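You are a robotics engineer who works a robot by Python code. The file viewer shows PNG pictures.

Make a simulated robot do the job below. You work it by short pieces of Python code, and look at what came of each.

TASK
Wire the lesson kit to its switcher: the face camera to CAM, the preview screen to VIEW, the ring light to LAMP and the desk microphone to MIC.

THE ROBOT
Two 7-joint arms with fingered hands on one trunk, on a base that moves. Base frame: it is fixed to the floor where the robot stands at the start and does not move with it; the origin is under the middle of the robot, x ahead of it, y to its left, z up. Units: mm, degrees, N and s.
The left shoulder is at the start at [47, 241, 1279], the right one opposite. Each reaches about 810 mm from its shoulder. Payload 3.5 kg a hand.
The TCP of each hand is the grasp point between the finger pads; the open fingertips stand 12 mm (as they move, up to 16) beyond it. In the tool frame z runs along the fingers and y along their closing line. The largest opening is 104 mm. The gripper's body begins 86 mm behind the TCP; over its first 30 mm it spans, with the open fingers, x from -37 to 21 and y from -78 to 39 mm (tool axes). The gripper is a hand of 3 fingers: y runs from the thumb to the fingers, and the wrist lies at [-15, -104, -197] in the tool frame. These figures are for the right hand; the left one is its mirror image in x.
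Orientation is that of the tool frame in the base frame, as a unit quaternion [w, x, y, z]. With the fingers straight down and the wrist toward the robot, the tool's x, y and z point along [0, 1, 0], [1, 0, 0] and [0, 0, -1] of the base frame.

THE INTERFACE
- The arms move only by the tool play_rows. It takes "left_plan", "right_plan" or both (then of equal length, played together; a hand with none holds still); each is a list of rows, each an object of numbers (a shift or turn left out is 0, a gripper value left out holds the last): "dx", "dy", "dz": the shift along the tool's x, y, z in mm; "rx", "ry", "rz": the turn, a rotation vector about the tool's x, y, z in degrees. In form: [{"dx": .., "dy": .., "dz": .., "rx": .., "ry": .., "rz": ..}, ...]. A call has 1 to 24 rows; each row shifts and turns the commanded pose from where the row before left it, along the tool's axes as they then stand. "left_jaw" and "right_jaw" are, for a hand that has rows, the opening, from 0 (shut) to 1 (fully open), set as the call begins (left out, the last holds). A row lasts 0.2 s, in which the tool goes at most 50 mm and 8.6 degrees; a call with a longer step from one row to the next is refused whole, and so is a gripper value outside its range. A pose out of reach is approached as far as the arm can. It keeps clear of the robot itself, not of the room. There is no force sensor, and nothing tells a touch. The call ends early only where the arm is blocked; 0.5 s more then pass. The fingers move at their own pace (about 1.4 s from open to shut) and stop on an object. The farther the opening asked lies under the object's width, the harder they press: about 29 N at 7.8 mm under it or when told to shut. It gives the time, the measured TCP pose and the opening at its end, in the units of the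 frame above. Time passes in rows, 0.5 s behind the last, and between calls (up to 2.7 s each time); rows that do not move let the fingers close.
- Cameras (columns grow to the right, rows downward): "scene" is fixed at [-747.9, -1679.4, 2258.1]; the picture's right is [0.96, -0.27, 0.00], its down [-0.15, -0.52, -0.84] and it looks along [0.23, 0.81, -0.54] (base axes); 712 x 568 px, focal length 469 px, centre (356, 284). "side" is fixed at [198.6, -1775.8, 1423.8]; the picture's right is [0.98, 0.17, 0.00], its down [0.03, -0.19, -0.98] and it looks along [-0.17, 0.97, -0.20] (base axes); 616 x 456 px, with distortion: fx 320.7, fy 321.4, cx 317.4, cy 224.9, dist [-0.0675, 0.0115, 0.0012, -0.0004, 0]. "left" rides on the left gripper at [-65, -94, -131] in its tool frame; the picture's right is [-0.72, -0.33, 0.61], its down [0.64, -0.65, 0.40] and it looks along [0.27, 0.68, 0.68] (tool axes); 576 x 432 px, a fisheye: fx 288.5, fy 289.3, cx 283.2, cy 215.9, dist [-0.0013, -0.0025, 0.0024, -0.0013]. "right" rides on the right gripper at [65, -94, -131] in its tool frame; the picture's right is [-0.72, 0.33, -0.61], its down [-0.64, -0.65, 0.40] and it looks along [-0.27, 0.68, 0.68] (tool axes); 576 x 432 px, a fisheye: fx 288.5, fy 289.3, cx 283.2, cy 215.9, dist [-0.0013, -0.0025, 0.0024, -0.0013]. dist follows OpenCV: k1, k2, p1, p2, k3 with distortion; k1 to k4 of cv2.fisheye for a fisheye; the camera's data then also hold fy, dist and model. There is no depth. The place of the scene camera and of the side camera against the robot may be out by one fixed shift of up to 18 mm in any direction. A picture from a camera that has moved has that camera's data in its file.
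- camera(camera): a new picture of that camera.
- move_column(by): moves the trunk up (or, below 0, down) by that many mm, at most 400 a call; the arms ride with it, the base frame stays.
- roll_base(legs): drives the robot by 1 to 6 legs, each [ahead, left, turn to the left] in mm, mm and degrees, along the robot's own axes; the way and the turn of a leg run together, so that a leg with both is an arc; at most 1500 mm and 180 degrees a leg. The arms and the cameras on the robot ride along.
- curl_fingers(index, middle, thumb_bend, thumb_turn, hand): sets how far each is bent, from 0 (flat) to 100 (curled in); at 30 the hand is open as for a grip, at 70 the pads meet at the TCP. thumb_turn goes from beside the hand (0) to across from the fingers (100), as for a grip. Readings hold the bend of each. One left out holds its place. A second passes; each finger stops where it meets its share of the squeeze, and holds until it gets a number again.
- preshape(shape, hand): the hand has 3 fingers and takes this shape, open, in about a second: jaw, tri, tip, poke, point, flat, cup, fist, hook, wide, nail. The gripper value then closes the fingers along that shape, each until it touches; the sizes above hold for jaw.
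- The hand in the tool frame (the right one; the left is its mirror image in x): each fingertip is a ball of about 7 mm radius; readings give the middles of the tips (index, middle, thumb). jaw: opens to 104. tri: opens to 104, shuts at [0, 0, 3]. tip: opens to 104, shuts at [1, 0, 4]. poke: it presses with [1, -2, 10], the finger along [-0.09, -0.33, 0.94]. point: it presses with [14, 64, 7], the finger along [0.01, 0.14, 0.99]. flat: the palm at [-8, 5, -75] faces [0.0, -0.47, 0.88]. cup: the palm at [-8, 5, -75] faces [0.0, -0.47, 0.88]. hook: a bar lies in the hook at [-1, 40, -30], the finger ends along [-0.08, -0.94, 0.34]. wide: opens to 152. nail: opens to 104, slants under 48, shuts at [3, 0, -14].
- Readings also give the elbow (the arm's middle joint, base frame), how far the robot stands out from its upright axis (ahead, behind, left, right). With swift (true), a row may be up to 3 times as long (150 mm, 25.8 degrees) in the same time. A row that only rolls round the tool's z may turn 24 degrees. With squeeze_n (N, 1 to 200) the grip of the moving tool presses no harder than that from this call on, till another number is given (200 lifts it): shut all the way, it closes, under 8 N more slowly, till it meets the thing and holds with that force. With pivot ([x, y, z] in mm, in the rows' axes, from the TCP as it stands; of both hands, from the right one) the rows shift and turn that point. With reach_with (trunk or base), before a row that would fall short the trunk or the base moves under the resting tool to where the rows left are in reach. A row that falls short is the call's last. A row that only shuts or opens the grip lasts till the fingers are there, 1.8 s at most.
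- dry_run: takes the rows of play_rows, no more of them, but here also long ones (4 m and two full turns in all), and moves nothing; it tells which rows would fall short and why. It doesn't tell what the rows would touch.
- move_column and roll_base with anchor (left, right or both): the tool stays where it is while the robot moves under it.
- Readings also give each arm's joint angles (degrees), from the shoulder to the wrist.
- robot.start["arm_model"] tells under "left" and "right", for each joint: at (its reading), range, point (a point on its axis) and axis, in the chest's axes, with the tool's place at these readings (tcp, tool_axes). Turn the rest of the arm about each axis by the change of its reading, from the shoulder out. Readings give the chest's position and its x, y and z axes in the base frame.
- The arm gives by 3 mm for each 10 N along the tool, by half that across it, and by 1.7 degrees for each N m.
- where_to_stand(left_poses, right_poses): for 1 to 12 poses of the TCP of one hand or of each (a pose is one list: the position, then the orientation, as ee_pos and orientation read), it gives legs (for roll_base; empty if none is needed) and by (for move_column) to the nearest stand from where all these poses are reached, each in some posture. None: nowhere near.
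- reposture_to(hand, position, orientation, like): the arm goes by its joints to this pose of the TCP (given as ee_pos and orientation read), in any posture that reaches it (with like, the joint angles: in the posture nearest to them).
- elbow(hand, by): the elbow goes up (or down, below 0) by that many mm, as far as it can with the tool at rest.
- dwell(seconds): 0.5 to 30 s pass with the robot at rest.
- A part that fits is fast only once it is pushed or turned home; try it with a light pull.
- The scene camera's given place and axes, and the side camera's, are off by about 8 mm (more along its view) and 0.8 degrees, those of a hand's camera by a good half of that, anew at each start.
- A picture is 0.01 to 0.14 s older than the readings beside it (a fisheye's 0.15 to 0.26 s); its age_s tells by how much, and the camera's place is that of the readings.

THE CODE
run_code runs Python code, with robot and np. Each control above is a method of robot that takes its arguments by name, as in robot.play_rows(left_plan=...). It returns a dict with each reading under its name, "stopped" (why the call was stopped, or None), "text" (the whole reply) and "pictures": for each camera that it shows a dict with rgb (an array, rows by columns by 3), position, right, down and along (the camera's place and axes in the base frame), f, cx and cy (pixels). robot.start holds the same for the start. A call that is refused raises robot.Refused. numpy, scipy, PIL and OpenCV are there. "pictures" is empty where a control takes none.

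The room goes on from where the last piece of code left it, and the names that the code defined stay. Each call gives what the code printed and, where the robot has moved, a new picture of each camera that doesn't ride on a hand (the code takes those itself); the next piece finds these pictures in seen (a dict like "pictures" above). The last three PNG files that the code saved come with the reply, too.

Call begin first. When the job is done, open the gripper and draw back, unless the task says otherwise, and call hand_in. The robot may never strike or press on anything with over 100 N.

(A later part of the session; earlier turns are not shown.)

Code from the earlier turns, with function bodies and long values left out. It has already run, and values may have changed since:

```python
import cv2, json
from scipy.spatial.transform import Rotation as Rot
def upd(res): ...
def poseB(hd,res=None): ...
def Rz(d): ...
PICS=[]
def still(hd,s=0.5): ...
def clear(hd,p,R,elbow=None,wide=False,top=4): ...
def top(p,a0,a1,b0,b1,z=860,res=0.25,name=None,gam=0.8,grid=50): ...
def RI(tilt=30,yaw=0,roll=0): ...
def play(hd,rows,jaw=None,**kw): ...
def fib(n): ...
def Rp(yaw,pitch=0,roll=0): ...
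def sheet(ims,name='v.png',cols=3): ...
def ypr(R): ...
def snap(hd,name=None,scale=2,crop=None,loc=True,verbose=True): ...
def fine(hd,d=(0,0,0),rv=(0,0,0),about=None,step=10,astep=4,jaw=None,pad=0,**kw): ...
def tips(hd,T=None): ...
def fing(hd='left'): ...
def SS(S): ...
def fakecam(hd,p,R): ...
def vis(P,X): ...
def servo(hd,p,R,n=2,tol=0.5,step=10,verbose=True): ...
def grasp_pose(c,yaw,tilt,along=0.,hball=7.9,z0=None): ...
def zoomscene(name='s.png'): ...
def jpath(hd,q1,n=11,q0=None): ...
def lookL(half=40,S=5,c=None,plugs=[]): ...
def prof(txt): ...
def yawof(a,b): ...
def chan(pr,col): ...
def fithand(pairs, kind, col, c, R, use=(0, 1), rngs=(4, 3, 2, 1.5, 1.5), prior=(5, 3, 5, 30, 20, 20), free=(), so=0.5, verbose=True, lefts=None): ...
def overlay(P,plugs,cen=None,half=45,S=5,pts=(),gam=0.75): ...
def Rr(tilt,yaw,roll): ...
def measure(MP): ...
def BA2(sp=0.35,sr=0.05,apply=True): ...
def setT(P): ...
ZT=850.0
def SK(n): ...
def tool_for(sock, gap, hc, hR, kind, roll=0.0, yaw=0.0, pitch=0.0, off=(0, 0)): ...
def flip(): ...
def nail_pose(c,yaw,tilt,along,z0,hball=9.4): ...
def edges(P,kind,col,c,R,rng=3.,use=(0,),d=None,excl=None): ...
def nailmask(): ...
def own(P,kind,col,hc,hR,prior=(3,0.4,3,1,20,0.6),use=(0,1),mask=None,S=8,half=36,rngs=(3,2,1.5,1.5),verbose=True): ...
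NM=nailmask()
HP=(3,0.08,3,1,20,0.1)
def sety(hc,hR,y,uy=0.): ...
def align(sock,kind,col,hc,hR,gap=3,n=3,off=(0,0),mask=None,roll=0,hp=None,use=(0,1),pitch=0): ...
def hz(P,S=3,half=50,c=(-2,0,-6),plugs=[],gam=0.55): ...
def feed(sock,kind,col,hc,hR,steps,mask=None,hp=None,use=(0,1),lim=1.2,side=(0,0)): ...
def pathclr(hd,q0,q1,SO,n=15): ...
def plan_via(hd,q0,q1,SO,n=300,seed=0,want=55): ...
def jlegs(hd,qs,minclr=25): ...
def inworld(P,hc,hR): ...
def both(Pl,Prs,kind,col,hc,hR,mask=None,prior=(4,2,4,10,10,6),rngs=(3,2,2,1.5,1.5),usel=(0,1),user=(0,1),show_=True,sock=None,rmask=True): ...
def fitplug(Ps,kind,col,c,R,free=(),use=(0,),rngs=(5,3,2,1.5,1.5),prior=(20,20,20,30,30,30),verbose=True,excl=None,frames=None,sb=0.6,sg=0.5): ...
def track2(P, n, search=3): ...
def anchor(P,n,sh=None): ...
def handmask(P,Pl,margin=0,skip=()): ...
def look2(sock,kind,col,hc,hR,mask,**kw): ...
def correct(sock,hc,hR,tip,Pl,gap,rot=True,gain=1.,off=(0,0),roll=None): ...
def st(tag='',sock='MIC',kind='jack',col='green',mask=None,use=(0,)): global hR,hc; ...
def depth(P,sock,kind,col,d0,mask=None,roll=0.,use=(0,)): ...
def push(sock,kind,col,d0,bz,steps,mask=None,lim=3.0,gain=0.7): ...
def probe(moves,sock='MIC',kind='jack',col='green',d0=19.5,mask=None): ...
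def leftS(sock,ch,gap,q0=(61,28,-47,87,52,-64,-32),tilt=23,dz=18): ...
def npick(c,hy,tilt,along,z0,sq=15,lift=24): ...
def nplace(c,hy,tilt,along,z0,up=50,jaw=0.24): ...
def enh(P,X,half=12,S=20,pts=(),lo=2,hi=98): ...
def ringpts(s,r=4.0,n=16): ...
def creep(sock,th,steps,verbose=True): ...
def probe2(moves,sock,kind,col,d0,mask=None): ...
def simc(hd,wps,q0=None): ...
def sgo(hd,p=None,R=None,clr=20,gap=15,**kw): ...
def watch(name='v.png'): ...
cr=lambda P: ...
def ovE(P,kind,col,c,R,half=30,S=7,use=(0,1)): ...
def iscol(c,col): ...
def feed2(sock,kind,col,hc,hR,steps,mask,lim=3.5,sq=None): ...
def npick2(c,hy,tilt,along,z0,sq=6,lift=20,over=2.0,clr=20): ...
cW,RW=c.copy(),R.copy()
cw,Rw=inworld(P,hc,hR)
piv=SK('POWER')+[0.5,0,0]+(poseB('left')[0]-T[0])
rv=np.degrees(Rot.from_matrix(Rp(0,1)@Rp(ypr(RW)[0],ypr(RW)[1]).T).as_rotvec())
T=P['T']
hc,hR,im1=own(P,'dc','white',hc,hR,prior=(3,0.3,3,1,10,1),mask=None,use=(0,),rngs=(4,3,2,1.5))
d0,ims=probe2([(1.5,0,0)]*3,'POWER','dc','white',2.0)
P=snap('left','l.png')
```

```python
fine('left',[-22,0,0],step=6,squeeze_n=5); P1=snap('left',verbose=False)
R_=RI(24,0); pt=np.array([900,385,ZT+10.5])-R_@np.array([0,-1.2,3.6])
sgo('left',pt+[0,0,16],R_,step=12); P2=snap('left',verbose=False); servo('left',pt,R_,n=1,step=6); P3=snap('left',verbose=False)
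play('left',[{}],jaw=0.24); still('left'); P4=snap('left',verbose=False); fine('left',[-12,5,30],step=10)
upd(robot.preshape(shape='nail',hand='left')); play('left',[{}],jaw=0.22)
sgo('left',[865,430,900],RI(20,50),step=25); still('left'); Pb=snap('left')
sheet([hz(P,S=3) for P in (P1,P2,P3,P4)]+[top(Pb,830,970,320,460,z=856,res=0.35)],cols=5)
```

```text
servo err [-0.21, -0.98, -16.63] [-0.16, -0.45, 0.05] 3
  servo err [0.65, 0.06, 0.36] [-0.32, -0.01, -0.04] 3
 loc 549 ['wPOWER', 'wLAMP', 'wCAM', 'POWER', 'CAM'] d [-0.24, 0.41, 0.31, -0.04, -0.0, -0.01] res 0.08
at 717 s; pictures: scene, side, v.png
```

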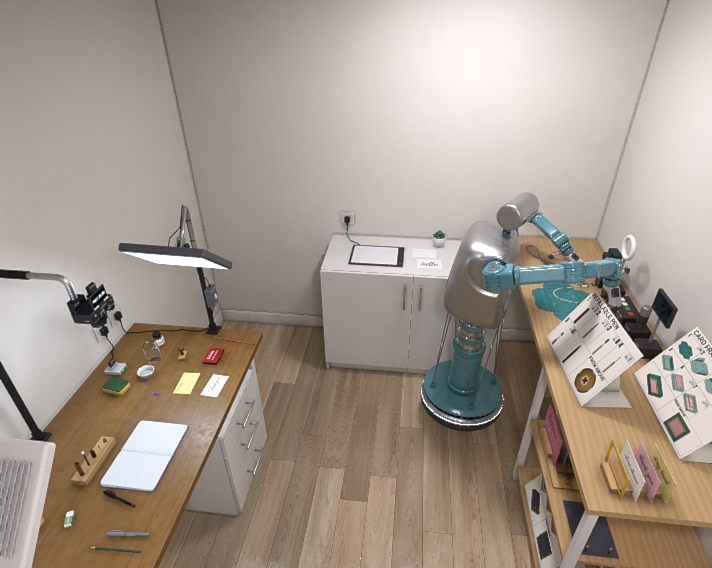

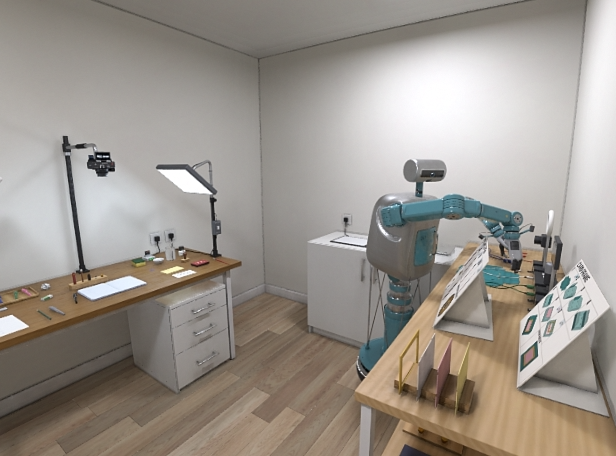

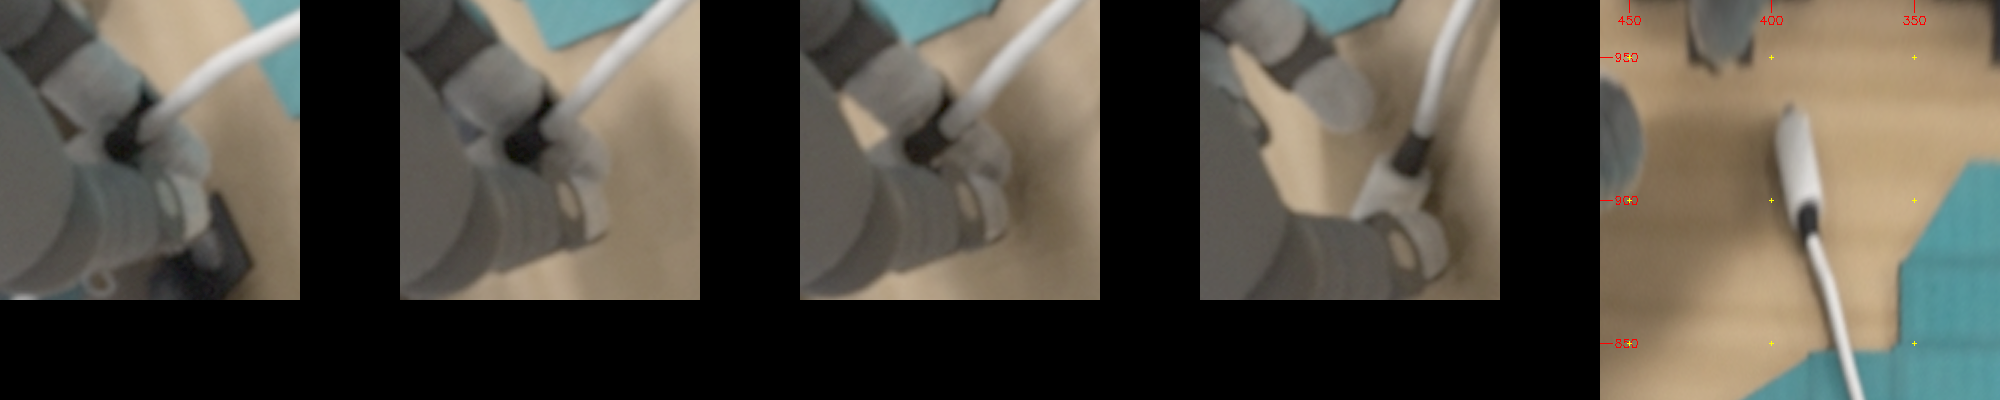

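```python
def perp(P,hc,hR):
    m=P['tips'][[0,2]].mean(0); d=hc-m; u=hR[:,0]; return round(float(d@u),1),round(float(d[2]*u[0]-d[0]*u[2]),1)
ims=[]
for i,ang in [(480,10),(482,10),(493,24)]:
    P=PICS[i]; hR1=RI(ang,0).T@Rp(0); m=P['tips'][[0,2]].mean(0); hc1=m+hR1[:,0]*(2 if ang<20 else 6)+[0,0,2]
    hc1,hR1,im=own(P,'dc','white',hc1,hR1,prior=(4,0.3,4,1,20,3),mask=NM,use=(0,),rngs=(5,4,3,2,1.5),S=6); print(i,m,perp(P,hc1,hR1)); ims.append(im)
sgo('left',[890,405,892],RI(15,10),step=25); still('left'); Pc=snap('left')
c,R,d=fitplug([Pb,Pc],'dc','white',[908,389,857],Rp(10),use=(0,),prior=(10,10,2,1,8,20),rngs=(5,4,3,2,1.5)); yaw=ypr(R)[0]
sheet(ims+[ovE(P,'dc','white',c,R,half=36,S=6) for P in (Pb,Pc)],cols=3)
```

```text
own 480 hc [-3.7, -1.88, -12.37] u [0.993, 0.041, 0.111] | world ypr [118.9, -1.2, -0.3] tip [910.95, 475.29, 874.63] n 49
480 [ -3.5  -1.9 -15.1] (0.2, 2.7)
own 482 hc [-3.94, -2.64, -12.04] u [0.992, -0.002, 0.126] | world ypr [-9.6, -2.1, 0.1] tip [911.37, 390.94, 857.8] n 51
482 [ -3.8  -2.6 -13.8] (0.1, 1.7)
own 493 hc [0.78, -2.2, -8.77] u [0.905, -0.011, 0.425] | world ypr [-5.6, 2.7, -0.0] tip [912.23, 404.3, 879.01] n 26
493 [ -2.7  -2.2 -13.9] (5.3, 3.2)
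 loc 550 ['wCAM', 'wVIEW', 'wMIC'] d [0.03, 0.13, -0.49, 0.06, 0.0, 0.0] res 0.01
dc white c [908.44, 390.29, 856.5] ypr [11.1, 0.6, -0.0] n [48, 56] med px 0.08 sd [0.34, 0.11, 0.24, 0.01, 1.14, 0.66] {} bias [-0.0, 0.2]
at 719 s; pictures: scene, side, v.png
```

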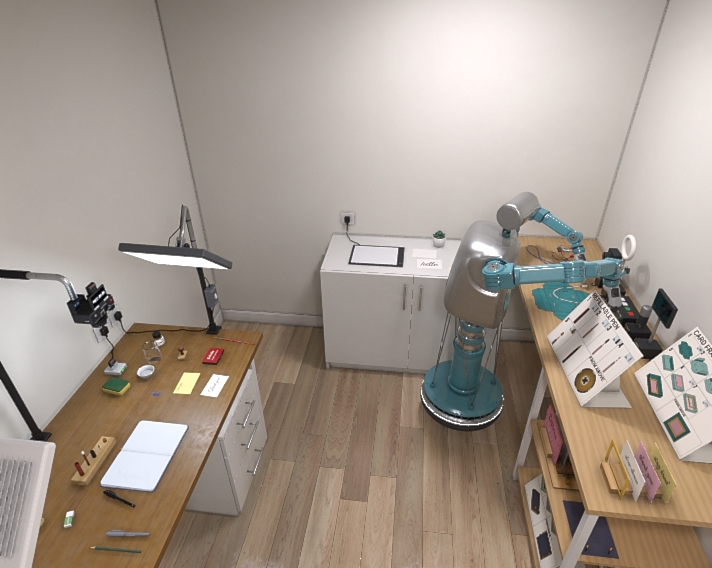

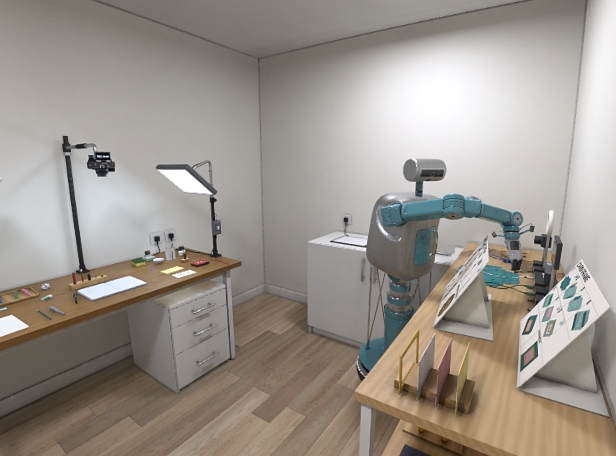

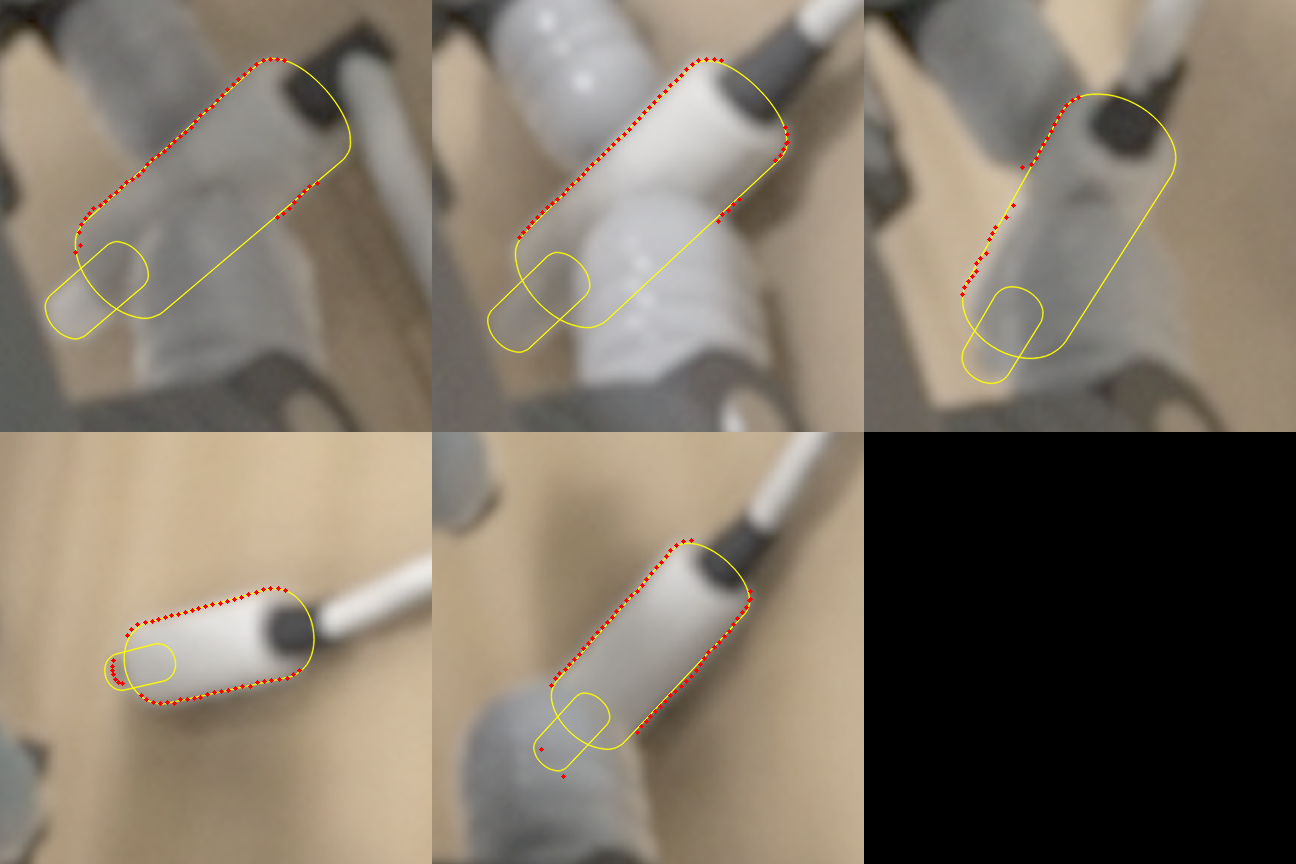

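```python
cW,RW=c.copy(),R.copy(); p_,R_=nail_pose(c,yaw,8,-4.5,ZT+0.3); print(clear('left',p_,R_,top=3))
Ps=npick2(c,yaw,8,-4.5,ZT+0.3,sq=8,lift=1,over=3.0); P=Ps[-1]; T=P['T']
hc=T[1].T@(cW-T[0]); hR=T[1].T@RW; hc[1]=P['tips'][[0,2],1].mean()
hc,hR,im0=own(P,'dc','white',hc,hR,prior=(4,0.3,4,1,20,3),mask=NM,use=(0,),rngs=(4,3,2,1.5),S=6); print(perp(P,hc,hR))
piv=tips('left')[[0,2]].mean(0); ax=Rz(yaw)@[0,-1,0]
fine('left',[0,0,1.0],ax*28,about=piv,step=4,astep=3.5,pad=1); P=snap('left',verbose=False); fing(); print(tips('left',P['T']))
hR=RI(33,0).T@Rp(0); hc=P['tips'][[0,2]].mean(0)+hR[:,0]*5+[0,0,2.5]
hc,hR,im1=own(P,'dc','white',hc,hR,prior=(4,0.3,4,1,20,3),mask=NM,use=(0,),rngs=(5,4,3,2,1.5),S=6); print(perp(P,hc,hR))
fine('left',[0,0,24],step=7,pad=1); P=snap('left',verbose=False); fing()
hc,hR,im2=own(P,'dc','white',hc,hR,prior=(4,0.3,4,1,20,3),mask=NM,use=(0,),rngs=(5,4,3,2,1.5),S=6); print(perp(P,hc,hR))
sheet([im0,im1,im2])
```

```text
[('table', (3, 11)), ('camhead', (42, 3)), ('cambox', (46, 8))]
cmd 0.0 is [1.8, 0.4, 2.0] tips z [861.0, 862.6] 5
cmd -3.0 is [0.7, 0.2, -0.8] tips z [858.2, 859.9] 5
nail [75.0, 99.0, 50.0, 100.0] [[-3.8, 9.4, -14.3], [9.2, -1.7, -55.5], [-1.6, -13.1, -15.5]] 6.2
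nail [75.0, 100.0, 50.0, 100.0] [[-2.6, 9.1, -14.7], [9.4, -2.5, -59.1], [-1.6, -13.1, -15.5]] 5.8
own 558 hc [0.78, -2.0, -11.67] u [0.993, 0.011, 0.118] | world ypr [10.4, 1.0, 0.0] tip [930.42, 395.49, 856.66] n 55
(3.3, 3.1)
nail [75.0, 100.0, 50.0, 100.0] [[-3.3, 9.2, -12.9], [9.4, -2.5, -59.1], [-1.6, -13.1, -15.5]] 5.8
[[906.  378.6 858.4]
 [887.4 386.8 903.4]
 [901.6 400.5 861.6]]
own 559 hc [1.01, -1.94, -11.0] u [0.95, 0.006, 0.312] | world ypr [10.7, 17.5, 0.2] tip [930.02, 394.54, 866.37] n 29
(4.3, 2.0)
nail [75.0, 100.0, 50.0, 100.0] [[-3.3, 9.2, -12.9], [8.9, -2.6, -59.0], [-2.9, -13.4, -14.7]] 5.8
own 560 hc [1.12, -1.97, -10.25] u [0.975, -0.021, 0.223] | world ypr [12.4, 23.0, -0.3] tip [929.8, 397.39, 891.03] n 38
(4.9, 2.5)
at 728 s; pictures: scene, side, v.png
```

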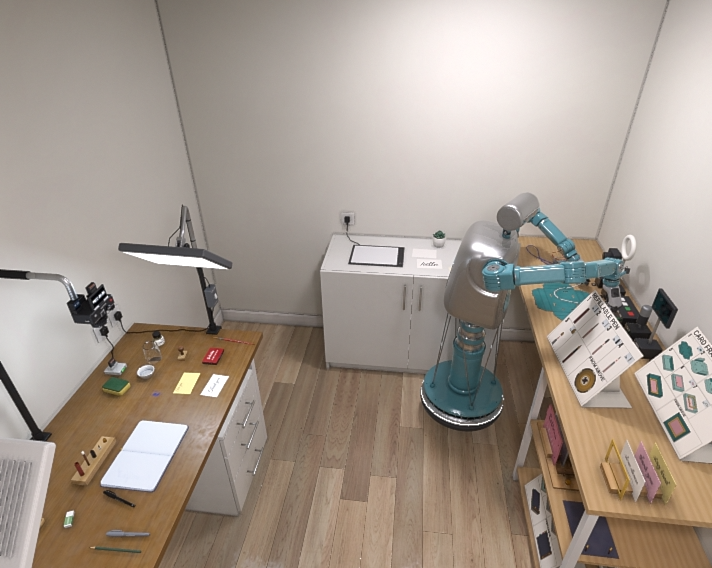

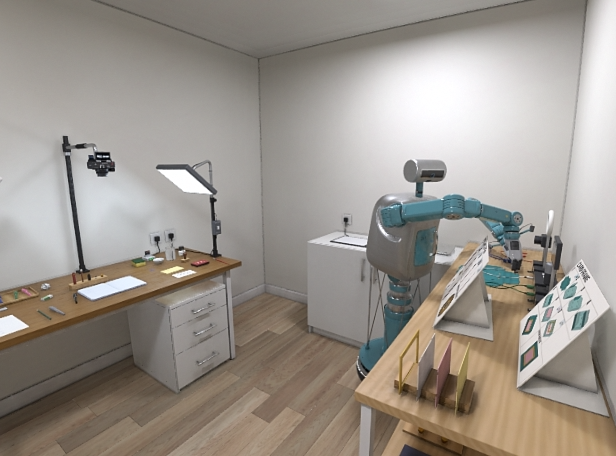

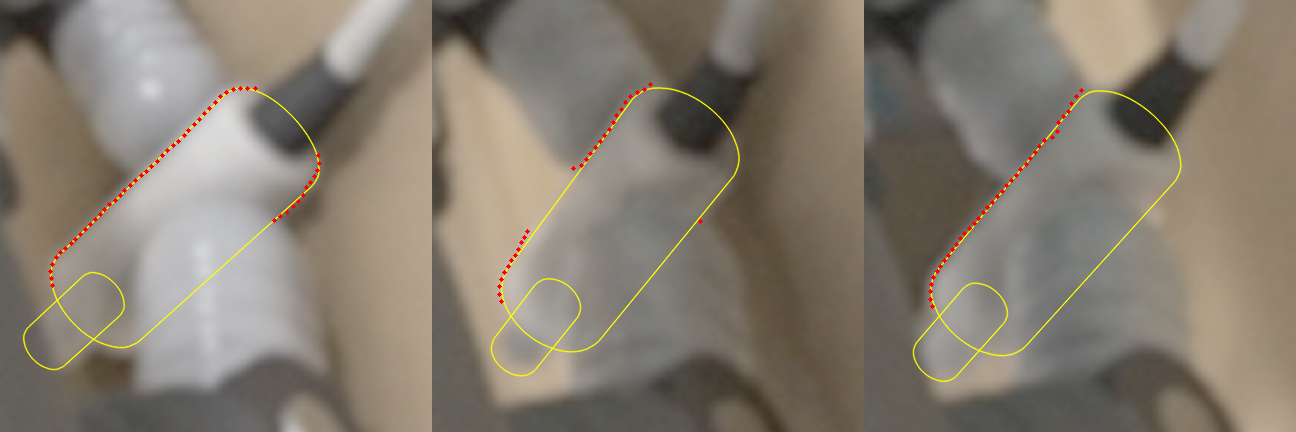

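```python
p2,R2=nail_pose([905,385],0,14,-4.5,ZT+0.3); sgo('left',p2+[0,0,15],R2,step=10); servo('left',p2+[0,0,0.5],R2,n=1,step=6,verbose=False)
play('left',[{}],jaw=0.22); still('left'); Pa=snap('left',verbose=False); fine('left',[-10,8,26],step=10)
sgo('left',[880,410,895],RI(20,35),step=25); still('left'); Pb=snap('left')
c,R,d=fitplug([Pa,Pb],'dc','white',[905,386,856.5],Rp(2),use=(0,),prior=(10,10,1,1,5,20),rngs=(6,5,4,3,2,1.5)); yaw=ypr(R)[0]
ims=[ovE(P,'dc','white',c,R,half=36,S=6) for P in (Pa,Pb)]; sheet(ims)
```

```text
loc 564 ['wLAMP', 'wCAM', 'wVIEW', 'wMIC', 'POWER'] d [-0.01, 0.94, 0.6, -0.04, -0.02, -0.02] res 0.08
dc white c [901.9, 386.19, 856.26] ypr [5.8, 0.7, -0.0] n [50, 53] med px 0.1 sd [0.25, 0.11, 0.23, 0.02, 0.74, 0.54] {} bias [0.0, 0.1]
at 735 s; pictures: scene, side, v.png
```

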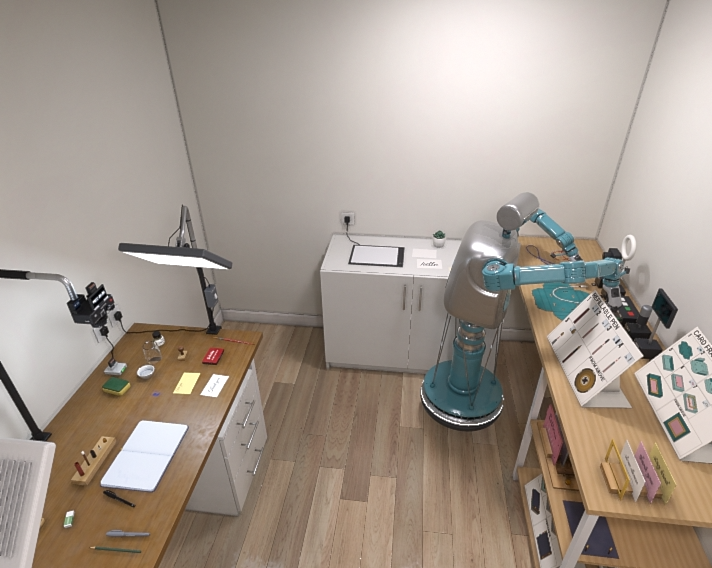

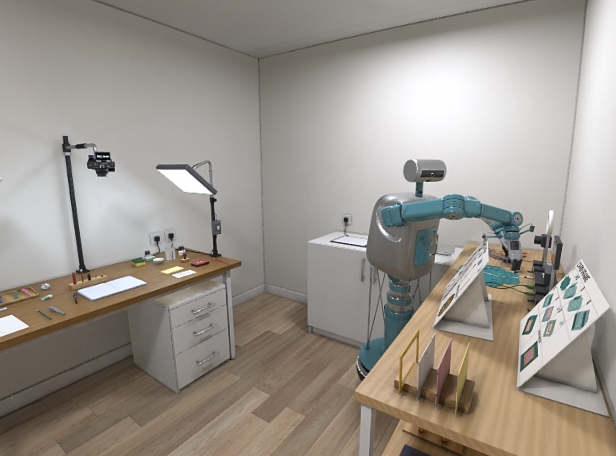

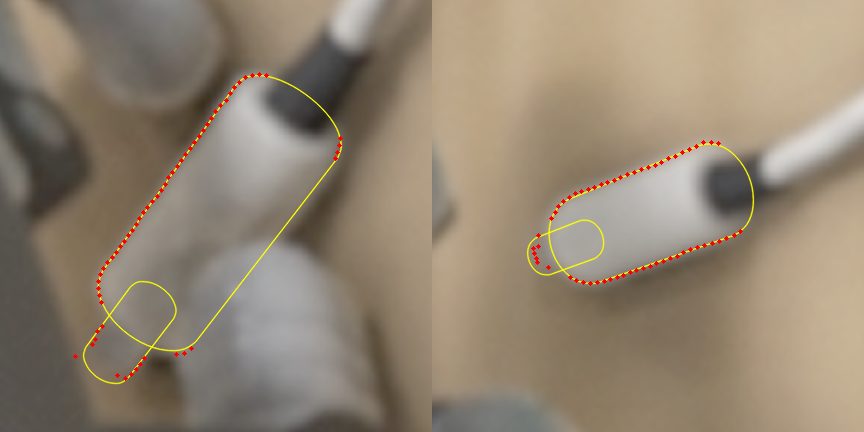

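```python
cW,RW=c.copy(),R.copy()
Ps=npick2(c,yaw,29,-4.5,ZT+0.3,sq=7,lift=24,over=3.5); P=Ps[-1]; T=Ps[1]['T']
hc=T[1].T@(cW-T[0]); hR=T[1].T@RW; hc[1]=P['tips'][[0,2],1].mean()
hc,hR,im0=own(P,'dc','white',hc,hR,prior=(4,0.3,4,1,20,3),mask=NM,use=(0,),rngs=(4,3,2,1.5),S=6); print(perp(P,hc,hR))
sgo('left',[910,310,890],RI(29,0),step=20); pairs=[]
for p in ([922,238,897],[930,232,902]):
    sgo('left',p,RI(29,0),step=20); fine('left',pad=1); pairs.append((snap('left',verbose=False),snap('right',verbose=False)))
IM=[im0]; H=[]
for Pl,Pr in pairs:
    c1,R1,ims,tip=both(Pl,Pr,'dc','white',hc,hR,NM,prior=(3,1.5,3,10,10,5),rngs=(4,3,2,1.5,1.5)); IM+=ims; H.append((c1,R1)); print('   tip in hand',(c1+R1[:,0]*23.1).round(2).tolist(),perp(Pl,c1,R1))
sheet(IM,cols=3)
```

```text
cmd -0.2 is [0.2, -0.7, 1.2] tips z [859.5, 861.4] 4
cmd -3.5 is [0.6, -0.7, -1.1] tips z [858.0, 859.2] 4
nail [75.0, 94.0, 50.0, 100.0] [[-3.0, 10.4, -14.1], [9.2, -2.9, -48.1], [-2.2, -12.9, -15.0]] 9.1
nail [75.0, 98.0, 50.0, 100.0] [[-3.0, 10.4, -14.1], [7.7, -3.4, -55.3], [-2.0, -13.3, -15.5]] 7.6
own 572 hc [0.03, -1.46, -9.77] u [0.907, -0.018, 0.421] | world ypr [6.6, 4.1, 0.3] tip [924.78, 388.92, 877.49] n 35
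(4.4, 3.5)
both t 746.7 hc [-0.27, -2.26, -10.4] u [0.901, 0.012, 0.434] | ypr [-0.7, 3.3, 0.4] tip [941.16, 238.48, 906.53] [54, 27] w 7.6
   tip in hand [20.54, -1.99, -0.38] (3.9, 3.0)
both t 746.7 hc [-0.28, -2.26, -10.34] u [0.913, -0.022, 0.408] | ypr [1.1, 4.9, 0.2] tip [947.69, 235.21, 912.49] [52, 27] w 7.6
   tip in hand [20.8, -2.77, -0.91] (3.9, 3.2)
at 747 s; pictures: scene, side, v.png
```

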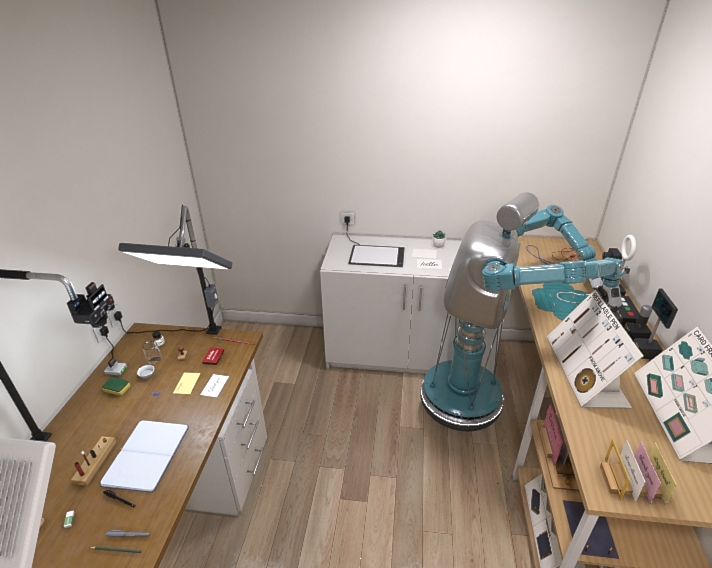

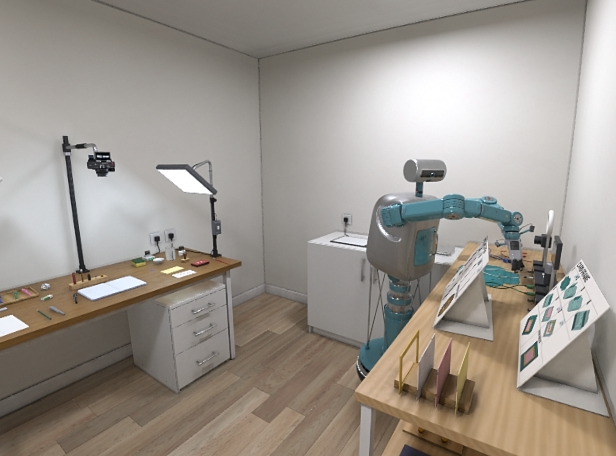

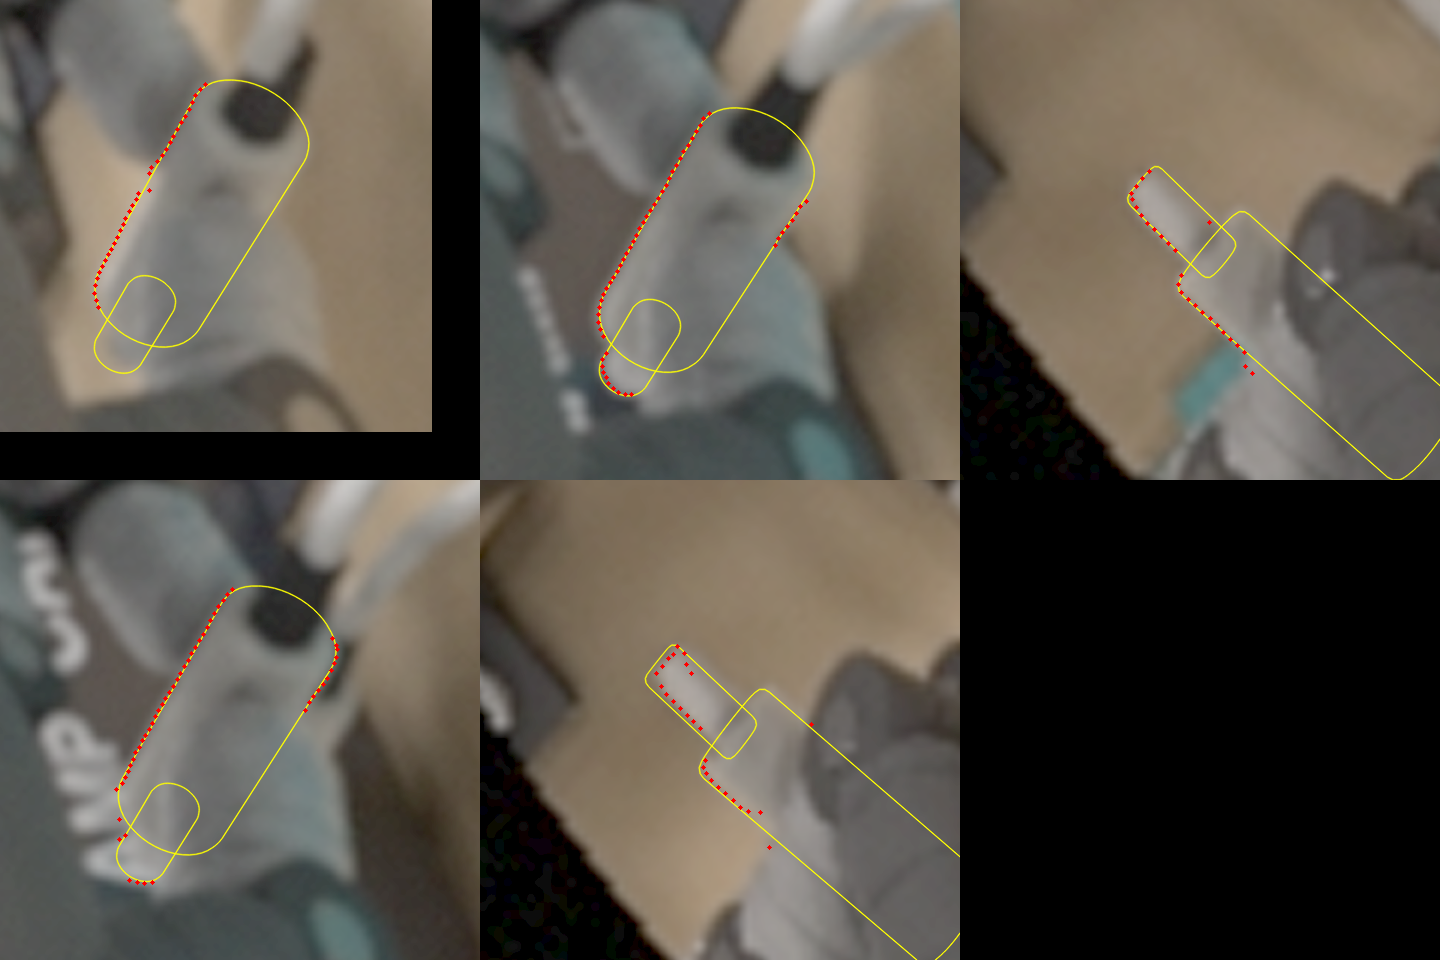

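```python
hc,hR=H[0]; th=np.array([20.6,-2.1,-0.45]); hc=th-23.1*hR[:,0]
pt_,Rt_=tool_for('POWER',9,hc,hR,'dc',pitch=1.5); print(pt_,clear('left',pt_+[18,0,0],Rt_))
sgo('left',[925,300,895],Rt_,step=20); sgo('left',pt_+[-5,0,0],Rt_,step=15,clr=10)
E,P=creep('POWER',th,[1.5,1.5,1.5]); e=E[:,1:].mean(0); print(e)
E,P=creep('POWER',th,[(2,-e[0],-e[1]),1.5,1.5]); e=E[:,1:].mean(0); print(e); fing()
c1,R1,im=own(P,'dc','white',hc,hR,HP,mask=NM); print(c1+23.1*R1[:,0]-th)
sheet([im,enh(P,SK('POWER'),half=18,S=16,pts=ringpts('POWER',3.6,24))])
```

```text
[949.7 306.1 870. ] [('lampbox', (7, 11)), ('camhead', (20, 3)), ('table', (25, 11)), ('cambox', (33, 9))]
1.5 [-13.43, -0.06, 0.31] 1
1.5 [-12.61, 0.68, 0.5] 1
1.5 [-10.54, -0.46, 0.25] 1
[0.1 0.4]
(2, np.float64(-0.053491780016637826), np.float64(-0.3532693855925875)) [-8.08, -1.1, 0.05] 1
1.5 [-6.78, -0.87, 0.36] 1
1.5 [-5.89, -0.69, -0.17] 1
[-0.9  0.1]
nail [75.0, 98.0, 50.0, 100.0] [[-3.0, 10.4, -14.1], [7.8, -3.7, -53.8], [-2.0, -13.3, -15.5]] 7.6
own 582 hc [-0.05, -2.37, -9.73] u [0.906, 0.012, 0.423] | world ypr [0.2, 2.1, -0.1] tip [971.42, 307.74, 879.31] n 58
[ 0.3 -0.   0.5]
at 752 s; pictures: scene, side, v.png
```

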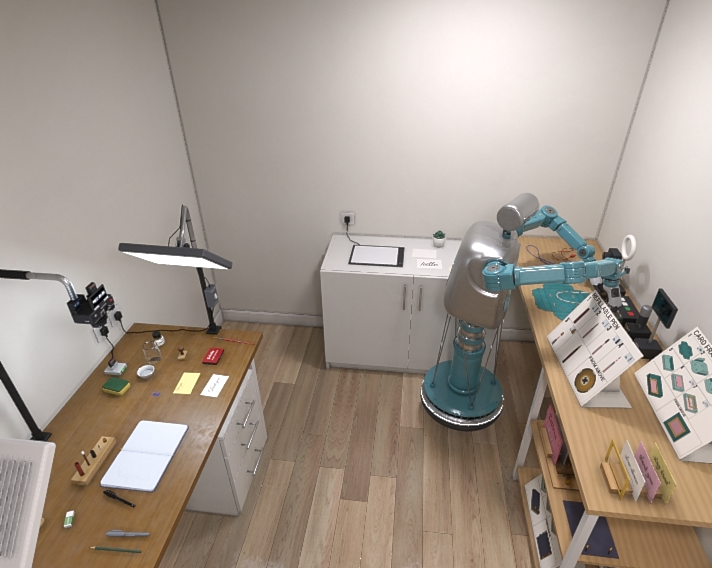

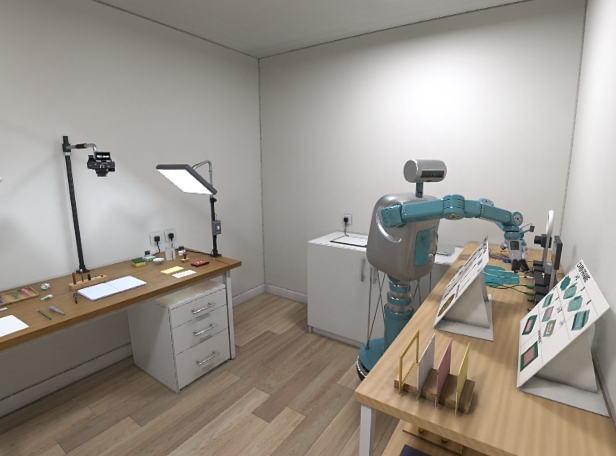

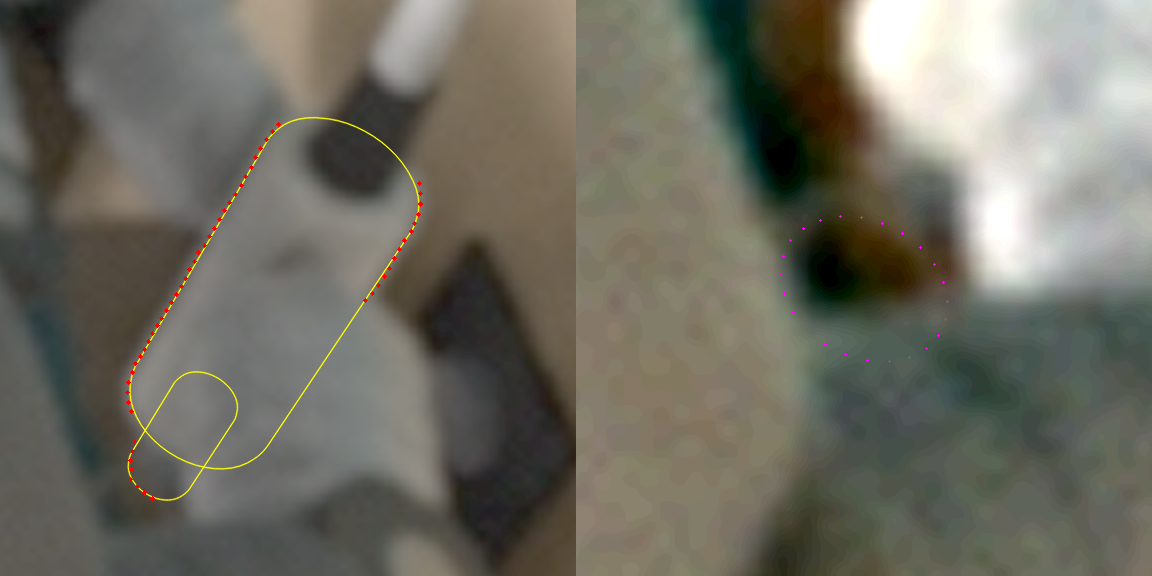

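```python
hc,hR=c1,R1; a0=P['T'][0][0]
fine('left',[4,0.8,0.3],step=2,pad=0); P0=snap('left',verbose=False)
fine('left',[8,0.5,-0.2],step=1.6,pad=0,squeeze_n=13); P=snap('left',verbose=False); fing()
c1,R1,im=own(P,'dc','white',hc,hR,(3,0.3,3,1,20,0.6),mask=NM); print('moved',P['T'][0][0]-a0,perp(P,c1,R1))
sheet([hz(P0,S=8,half=36),im])
```

```text
nail [75.0, 100.0, 50.0, 100.0] [[-2.4, 10.7, -13.3], [8.1, -2.9, -58.0], [-2.0, -13.3, -15.5]] 6.6
own 584 hc [-2.55, -2.33, -10.27] u [0.958, 0.014, 0.288] | world ypr [-0.0, 10.3, -0.1] tip [979.32, 309.21, 881.43] n 57
moved 10.71206520743317 (0.8, 4.1)
at 755 s; pictures: scene, side, v.png
```

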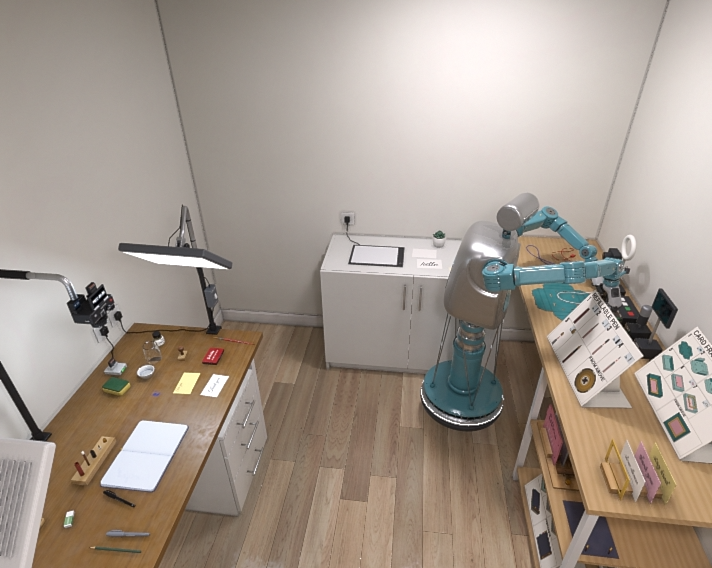

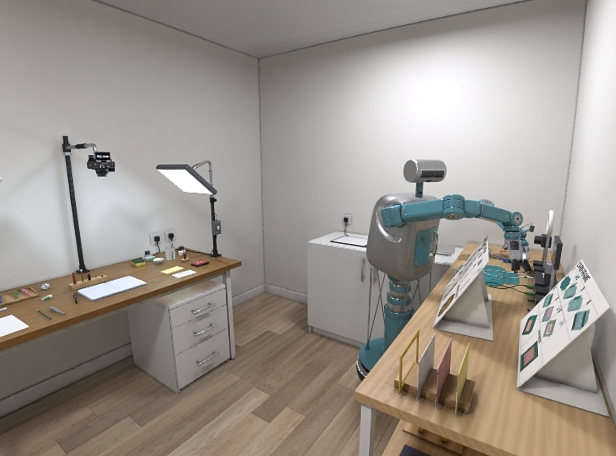

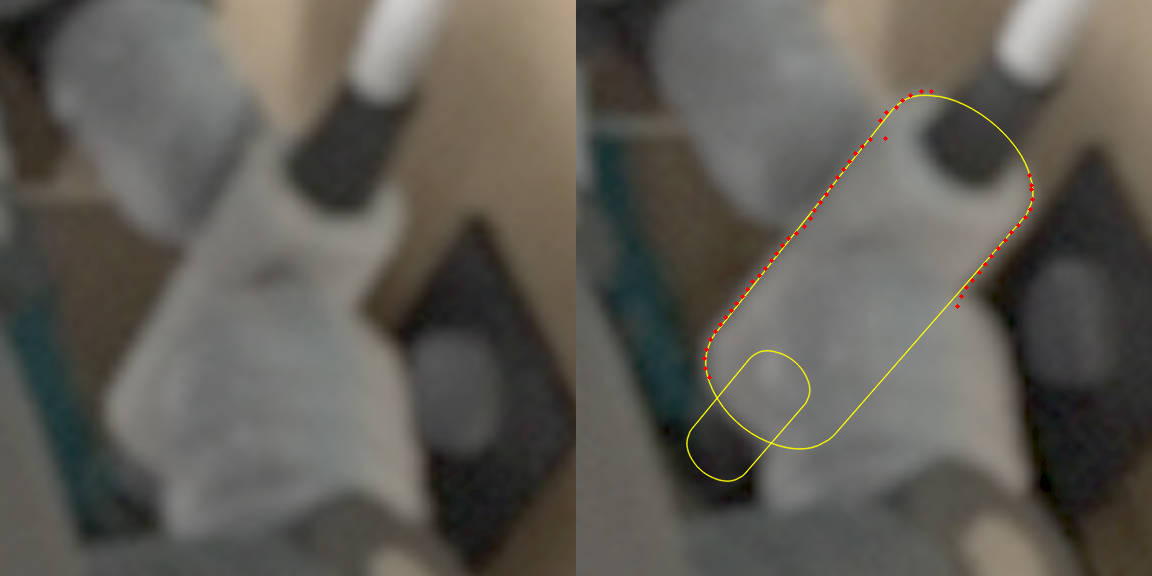

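```python
fine('left',[0.8,0,2.8],step=1.5,pad=0); P=snap('left',verbose=False); fing()
c1,R1,im=own(P,'dc','white',c1,R1,(3,0.3,3,1,20,0.6),mask=NM); print(perp(P,c1,R1))
play('left',[{}],jaw=0.22); still('left'); Pa=snap('left',verbose=False); fine('left',[-15,0,25],step=10)
sgo('left',[900,365,935],RI(20,60),step=25); still('left'); Pb=snap('left'); sgo('left',[925,330,905],RI(30,0),step=25); still('left'); Pc=snap('left')
R0=Rp(0,12); c0=SK('POWER')+R0[:,0]*(2.5-23.1)
c,R,d=fitplug([Pb,Pc],'dc','white',c0,R0,use=(0,),prior=(4,3,4,1,12,12),rngs=(5,4,3,2,1.5)); print('tip',c+R[:,0]*23.1-SK('POWER'))
sheet([cv2.resize(im,(420,420))]+[ovE(P,'dc','white',c,R,half=30,S=7,use=(0,)) for P in (Pa,Pb,Pc)],cols=4)
```

```text
nail [75.0, 100.0, 50.0, 100.0] [[-2.4, 10.7, -13.3], [8.1, -2.9, -58.0], [-2.4, -12.2, -14.5]] 6.5
own 585 hc [-2.59, -2.33, -10.66] u [0.935, 0.013, 0.354] | world ypr [-0.0, 6.3, 0.2] tip [979.41, 309.58, 881.85] n 55
(1.0, 3.1)
 loc 587 ['wPOWER', 'wLAMP', 'wCAM', 'CAM', 'VIEW', 'btn0', 'btn1', 'btn2'] d [-0.11, 0.01, 0.31, -0.05, -0.0, 0.02] res 0.07
 loc 588 ['wMIC'] d [-0.14, -0.02, 0.02, -0.0, 0.0, -0.02] res 0.01
dc white c [956.19, 309.38, 879.65] ypr [-2.5, 3.2, 0.3] n [49, 35] med px 0.06 sd [0.34, 0.07, 0.12, 0.03, 0.85, 0.44] {} bias [0.4, 0.4]
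tip [ 2.4 -0.1  1.1]
at 764 s; pictures: scene, side, v.png
```

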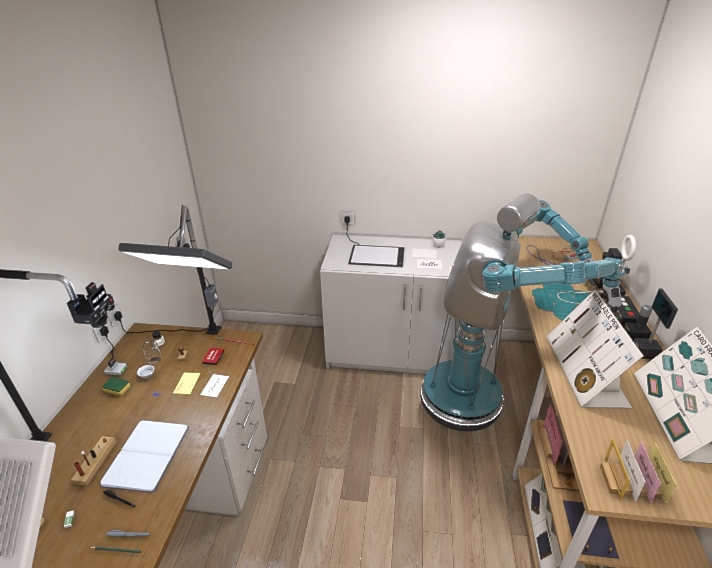

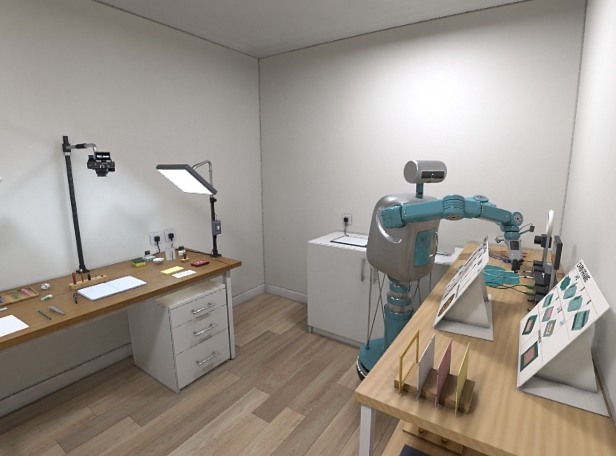

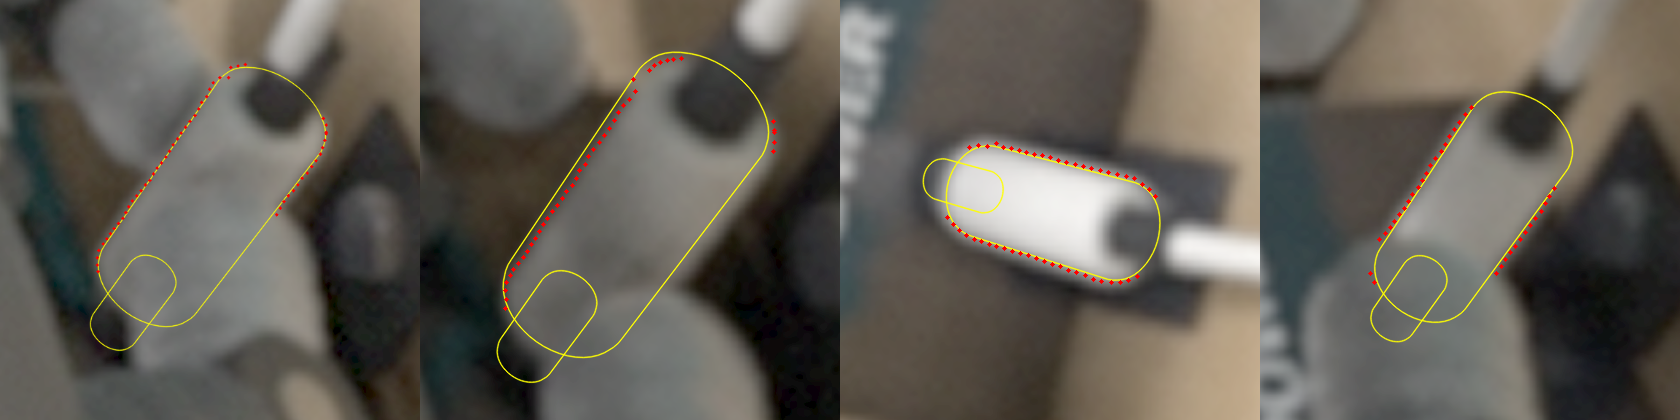

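```python
cW,RW=c-[0,0,0.5],R.copy(); R_=RI(32,-1); g=cW-5.5*RW[:,0]+[0,0,0.5]; pt=g-R_@np.array([-2.8,-1.8,-14.4]); print(pt,clear('left',pt+[8,0,0],R_,top=3))
servo('left',pt+[-5,0,10],R_,n=1); P=servo('left',pt,R_,n=1,step=5); E=[]
for i in range(3):
    fine('left',[0,0,0],pad=1); E.append(snap('left',verbose=False)['T'][0]-pt)
e=np.mean(E,0); print(np.round(E,1).tolist()); fine('left',-e,pad=2); P=snap('left',verbose=False); T=P['T']
hc=T[1].T@(cW-T[0]); hR=T[1].T@RW; hc[1]=-1.8
hc,hR,im0=own(P,'dc','white',hc,hR,prior=(3,0.3,3,1,5,2),mask=NM,use=(0,),rngs=(4,3,2,1.5),S=6); print(perp(P,hc,hR))
play('left',[{}],jaw=0.,squeeze_n=8); still('left'); fing(); P=snap('left',verbose=False); hc[1]=P['tips'][[0,2],1].mean()
hc,hR,im1=own(P,'dc','white',hc,hR,prior=(3,0.3,3,1,5,2),mask=NM,use=(0,),rngs=(4,3,2,1.5),S=6); print(perp(P,hc,hR),P['T'][0])
sheet([im0,im1])
```

```text
[960.7 307.6 868.6] [('lampbox', (6, 11)), ('table', (23, 11)), ('camhead', (28, 3))]
  servo err [29.12, -22.1, -26.69] [-0.36, -1.91, -1.26] 1
  servo err [0.98, 0.86, -0.23] [0.21, -0.07, 0.13] 1
  servo err [5.96, 0.86, -10.23] [0.21, -0.06, 0.13] 1
  servo err [0.41, -0.59, -0.71] [0.2, -0.08, 0.18] 1
[[-0.6, 0.6, 0.7], [-0.4, 0.7, 0.7], [-0.5, 0.7, 0.6]]
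own 596 hc [2.47, -1.84, -11.35] u [0.877, 0.019, 0.479] | world ypr [-2.2, 3.3, 0.3] tip [980.52, 307.81, 880.01] n 49
(5.4, 0.2)
nail [75.0, 99.0, 50.0, 100.0] [[-4.0, 8.2, -13.0], [7.9, -4.9, -56.8], [-3.2, -13.2, -15.9]] 6.1
own 597 hc [1.45, -2.49, -12.57] u [0.883, 0.011, 0.469] | world ypr [-1.8, 4.0, 0.3] tip [978.98, 308.55, 880.88] n 49
(5.3, -0.7) [961.3 306.6 867.9]
at 771 s; pictures: scene, side, v.png
```

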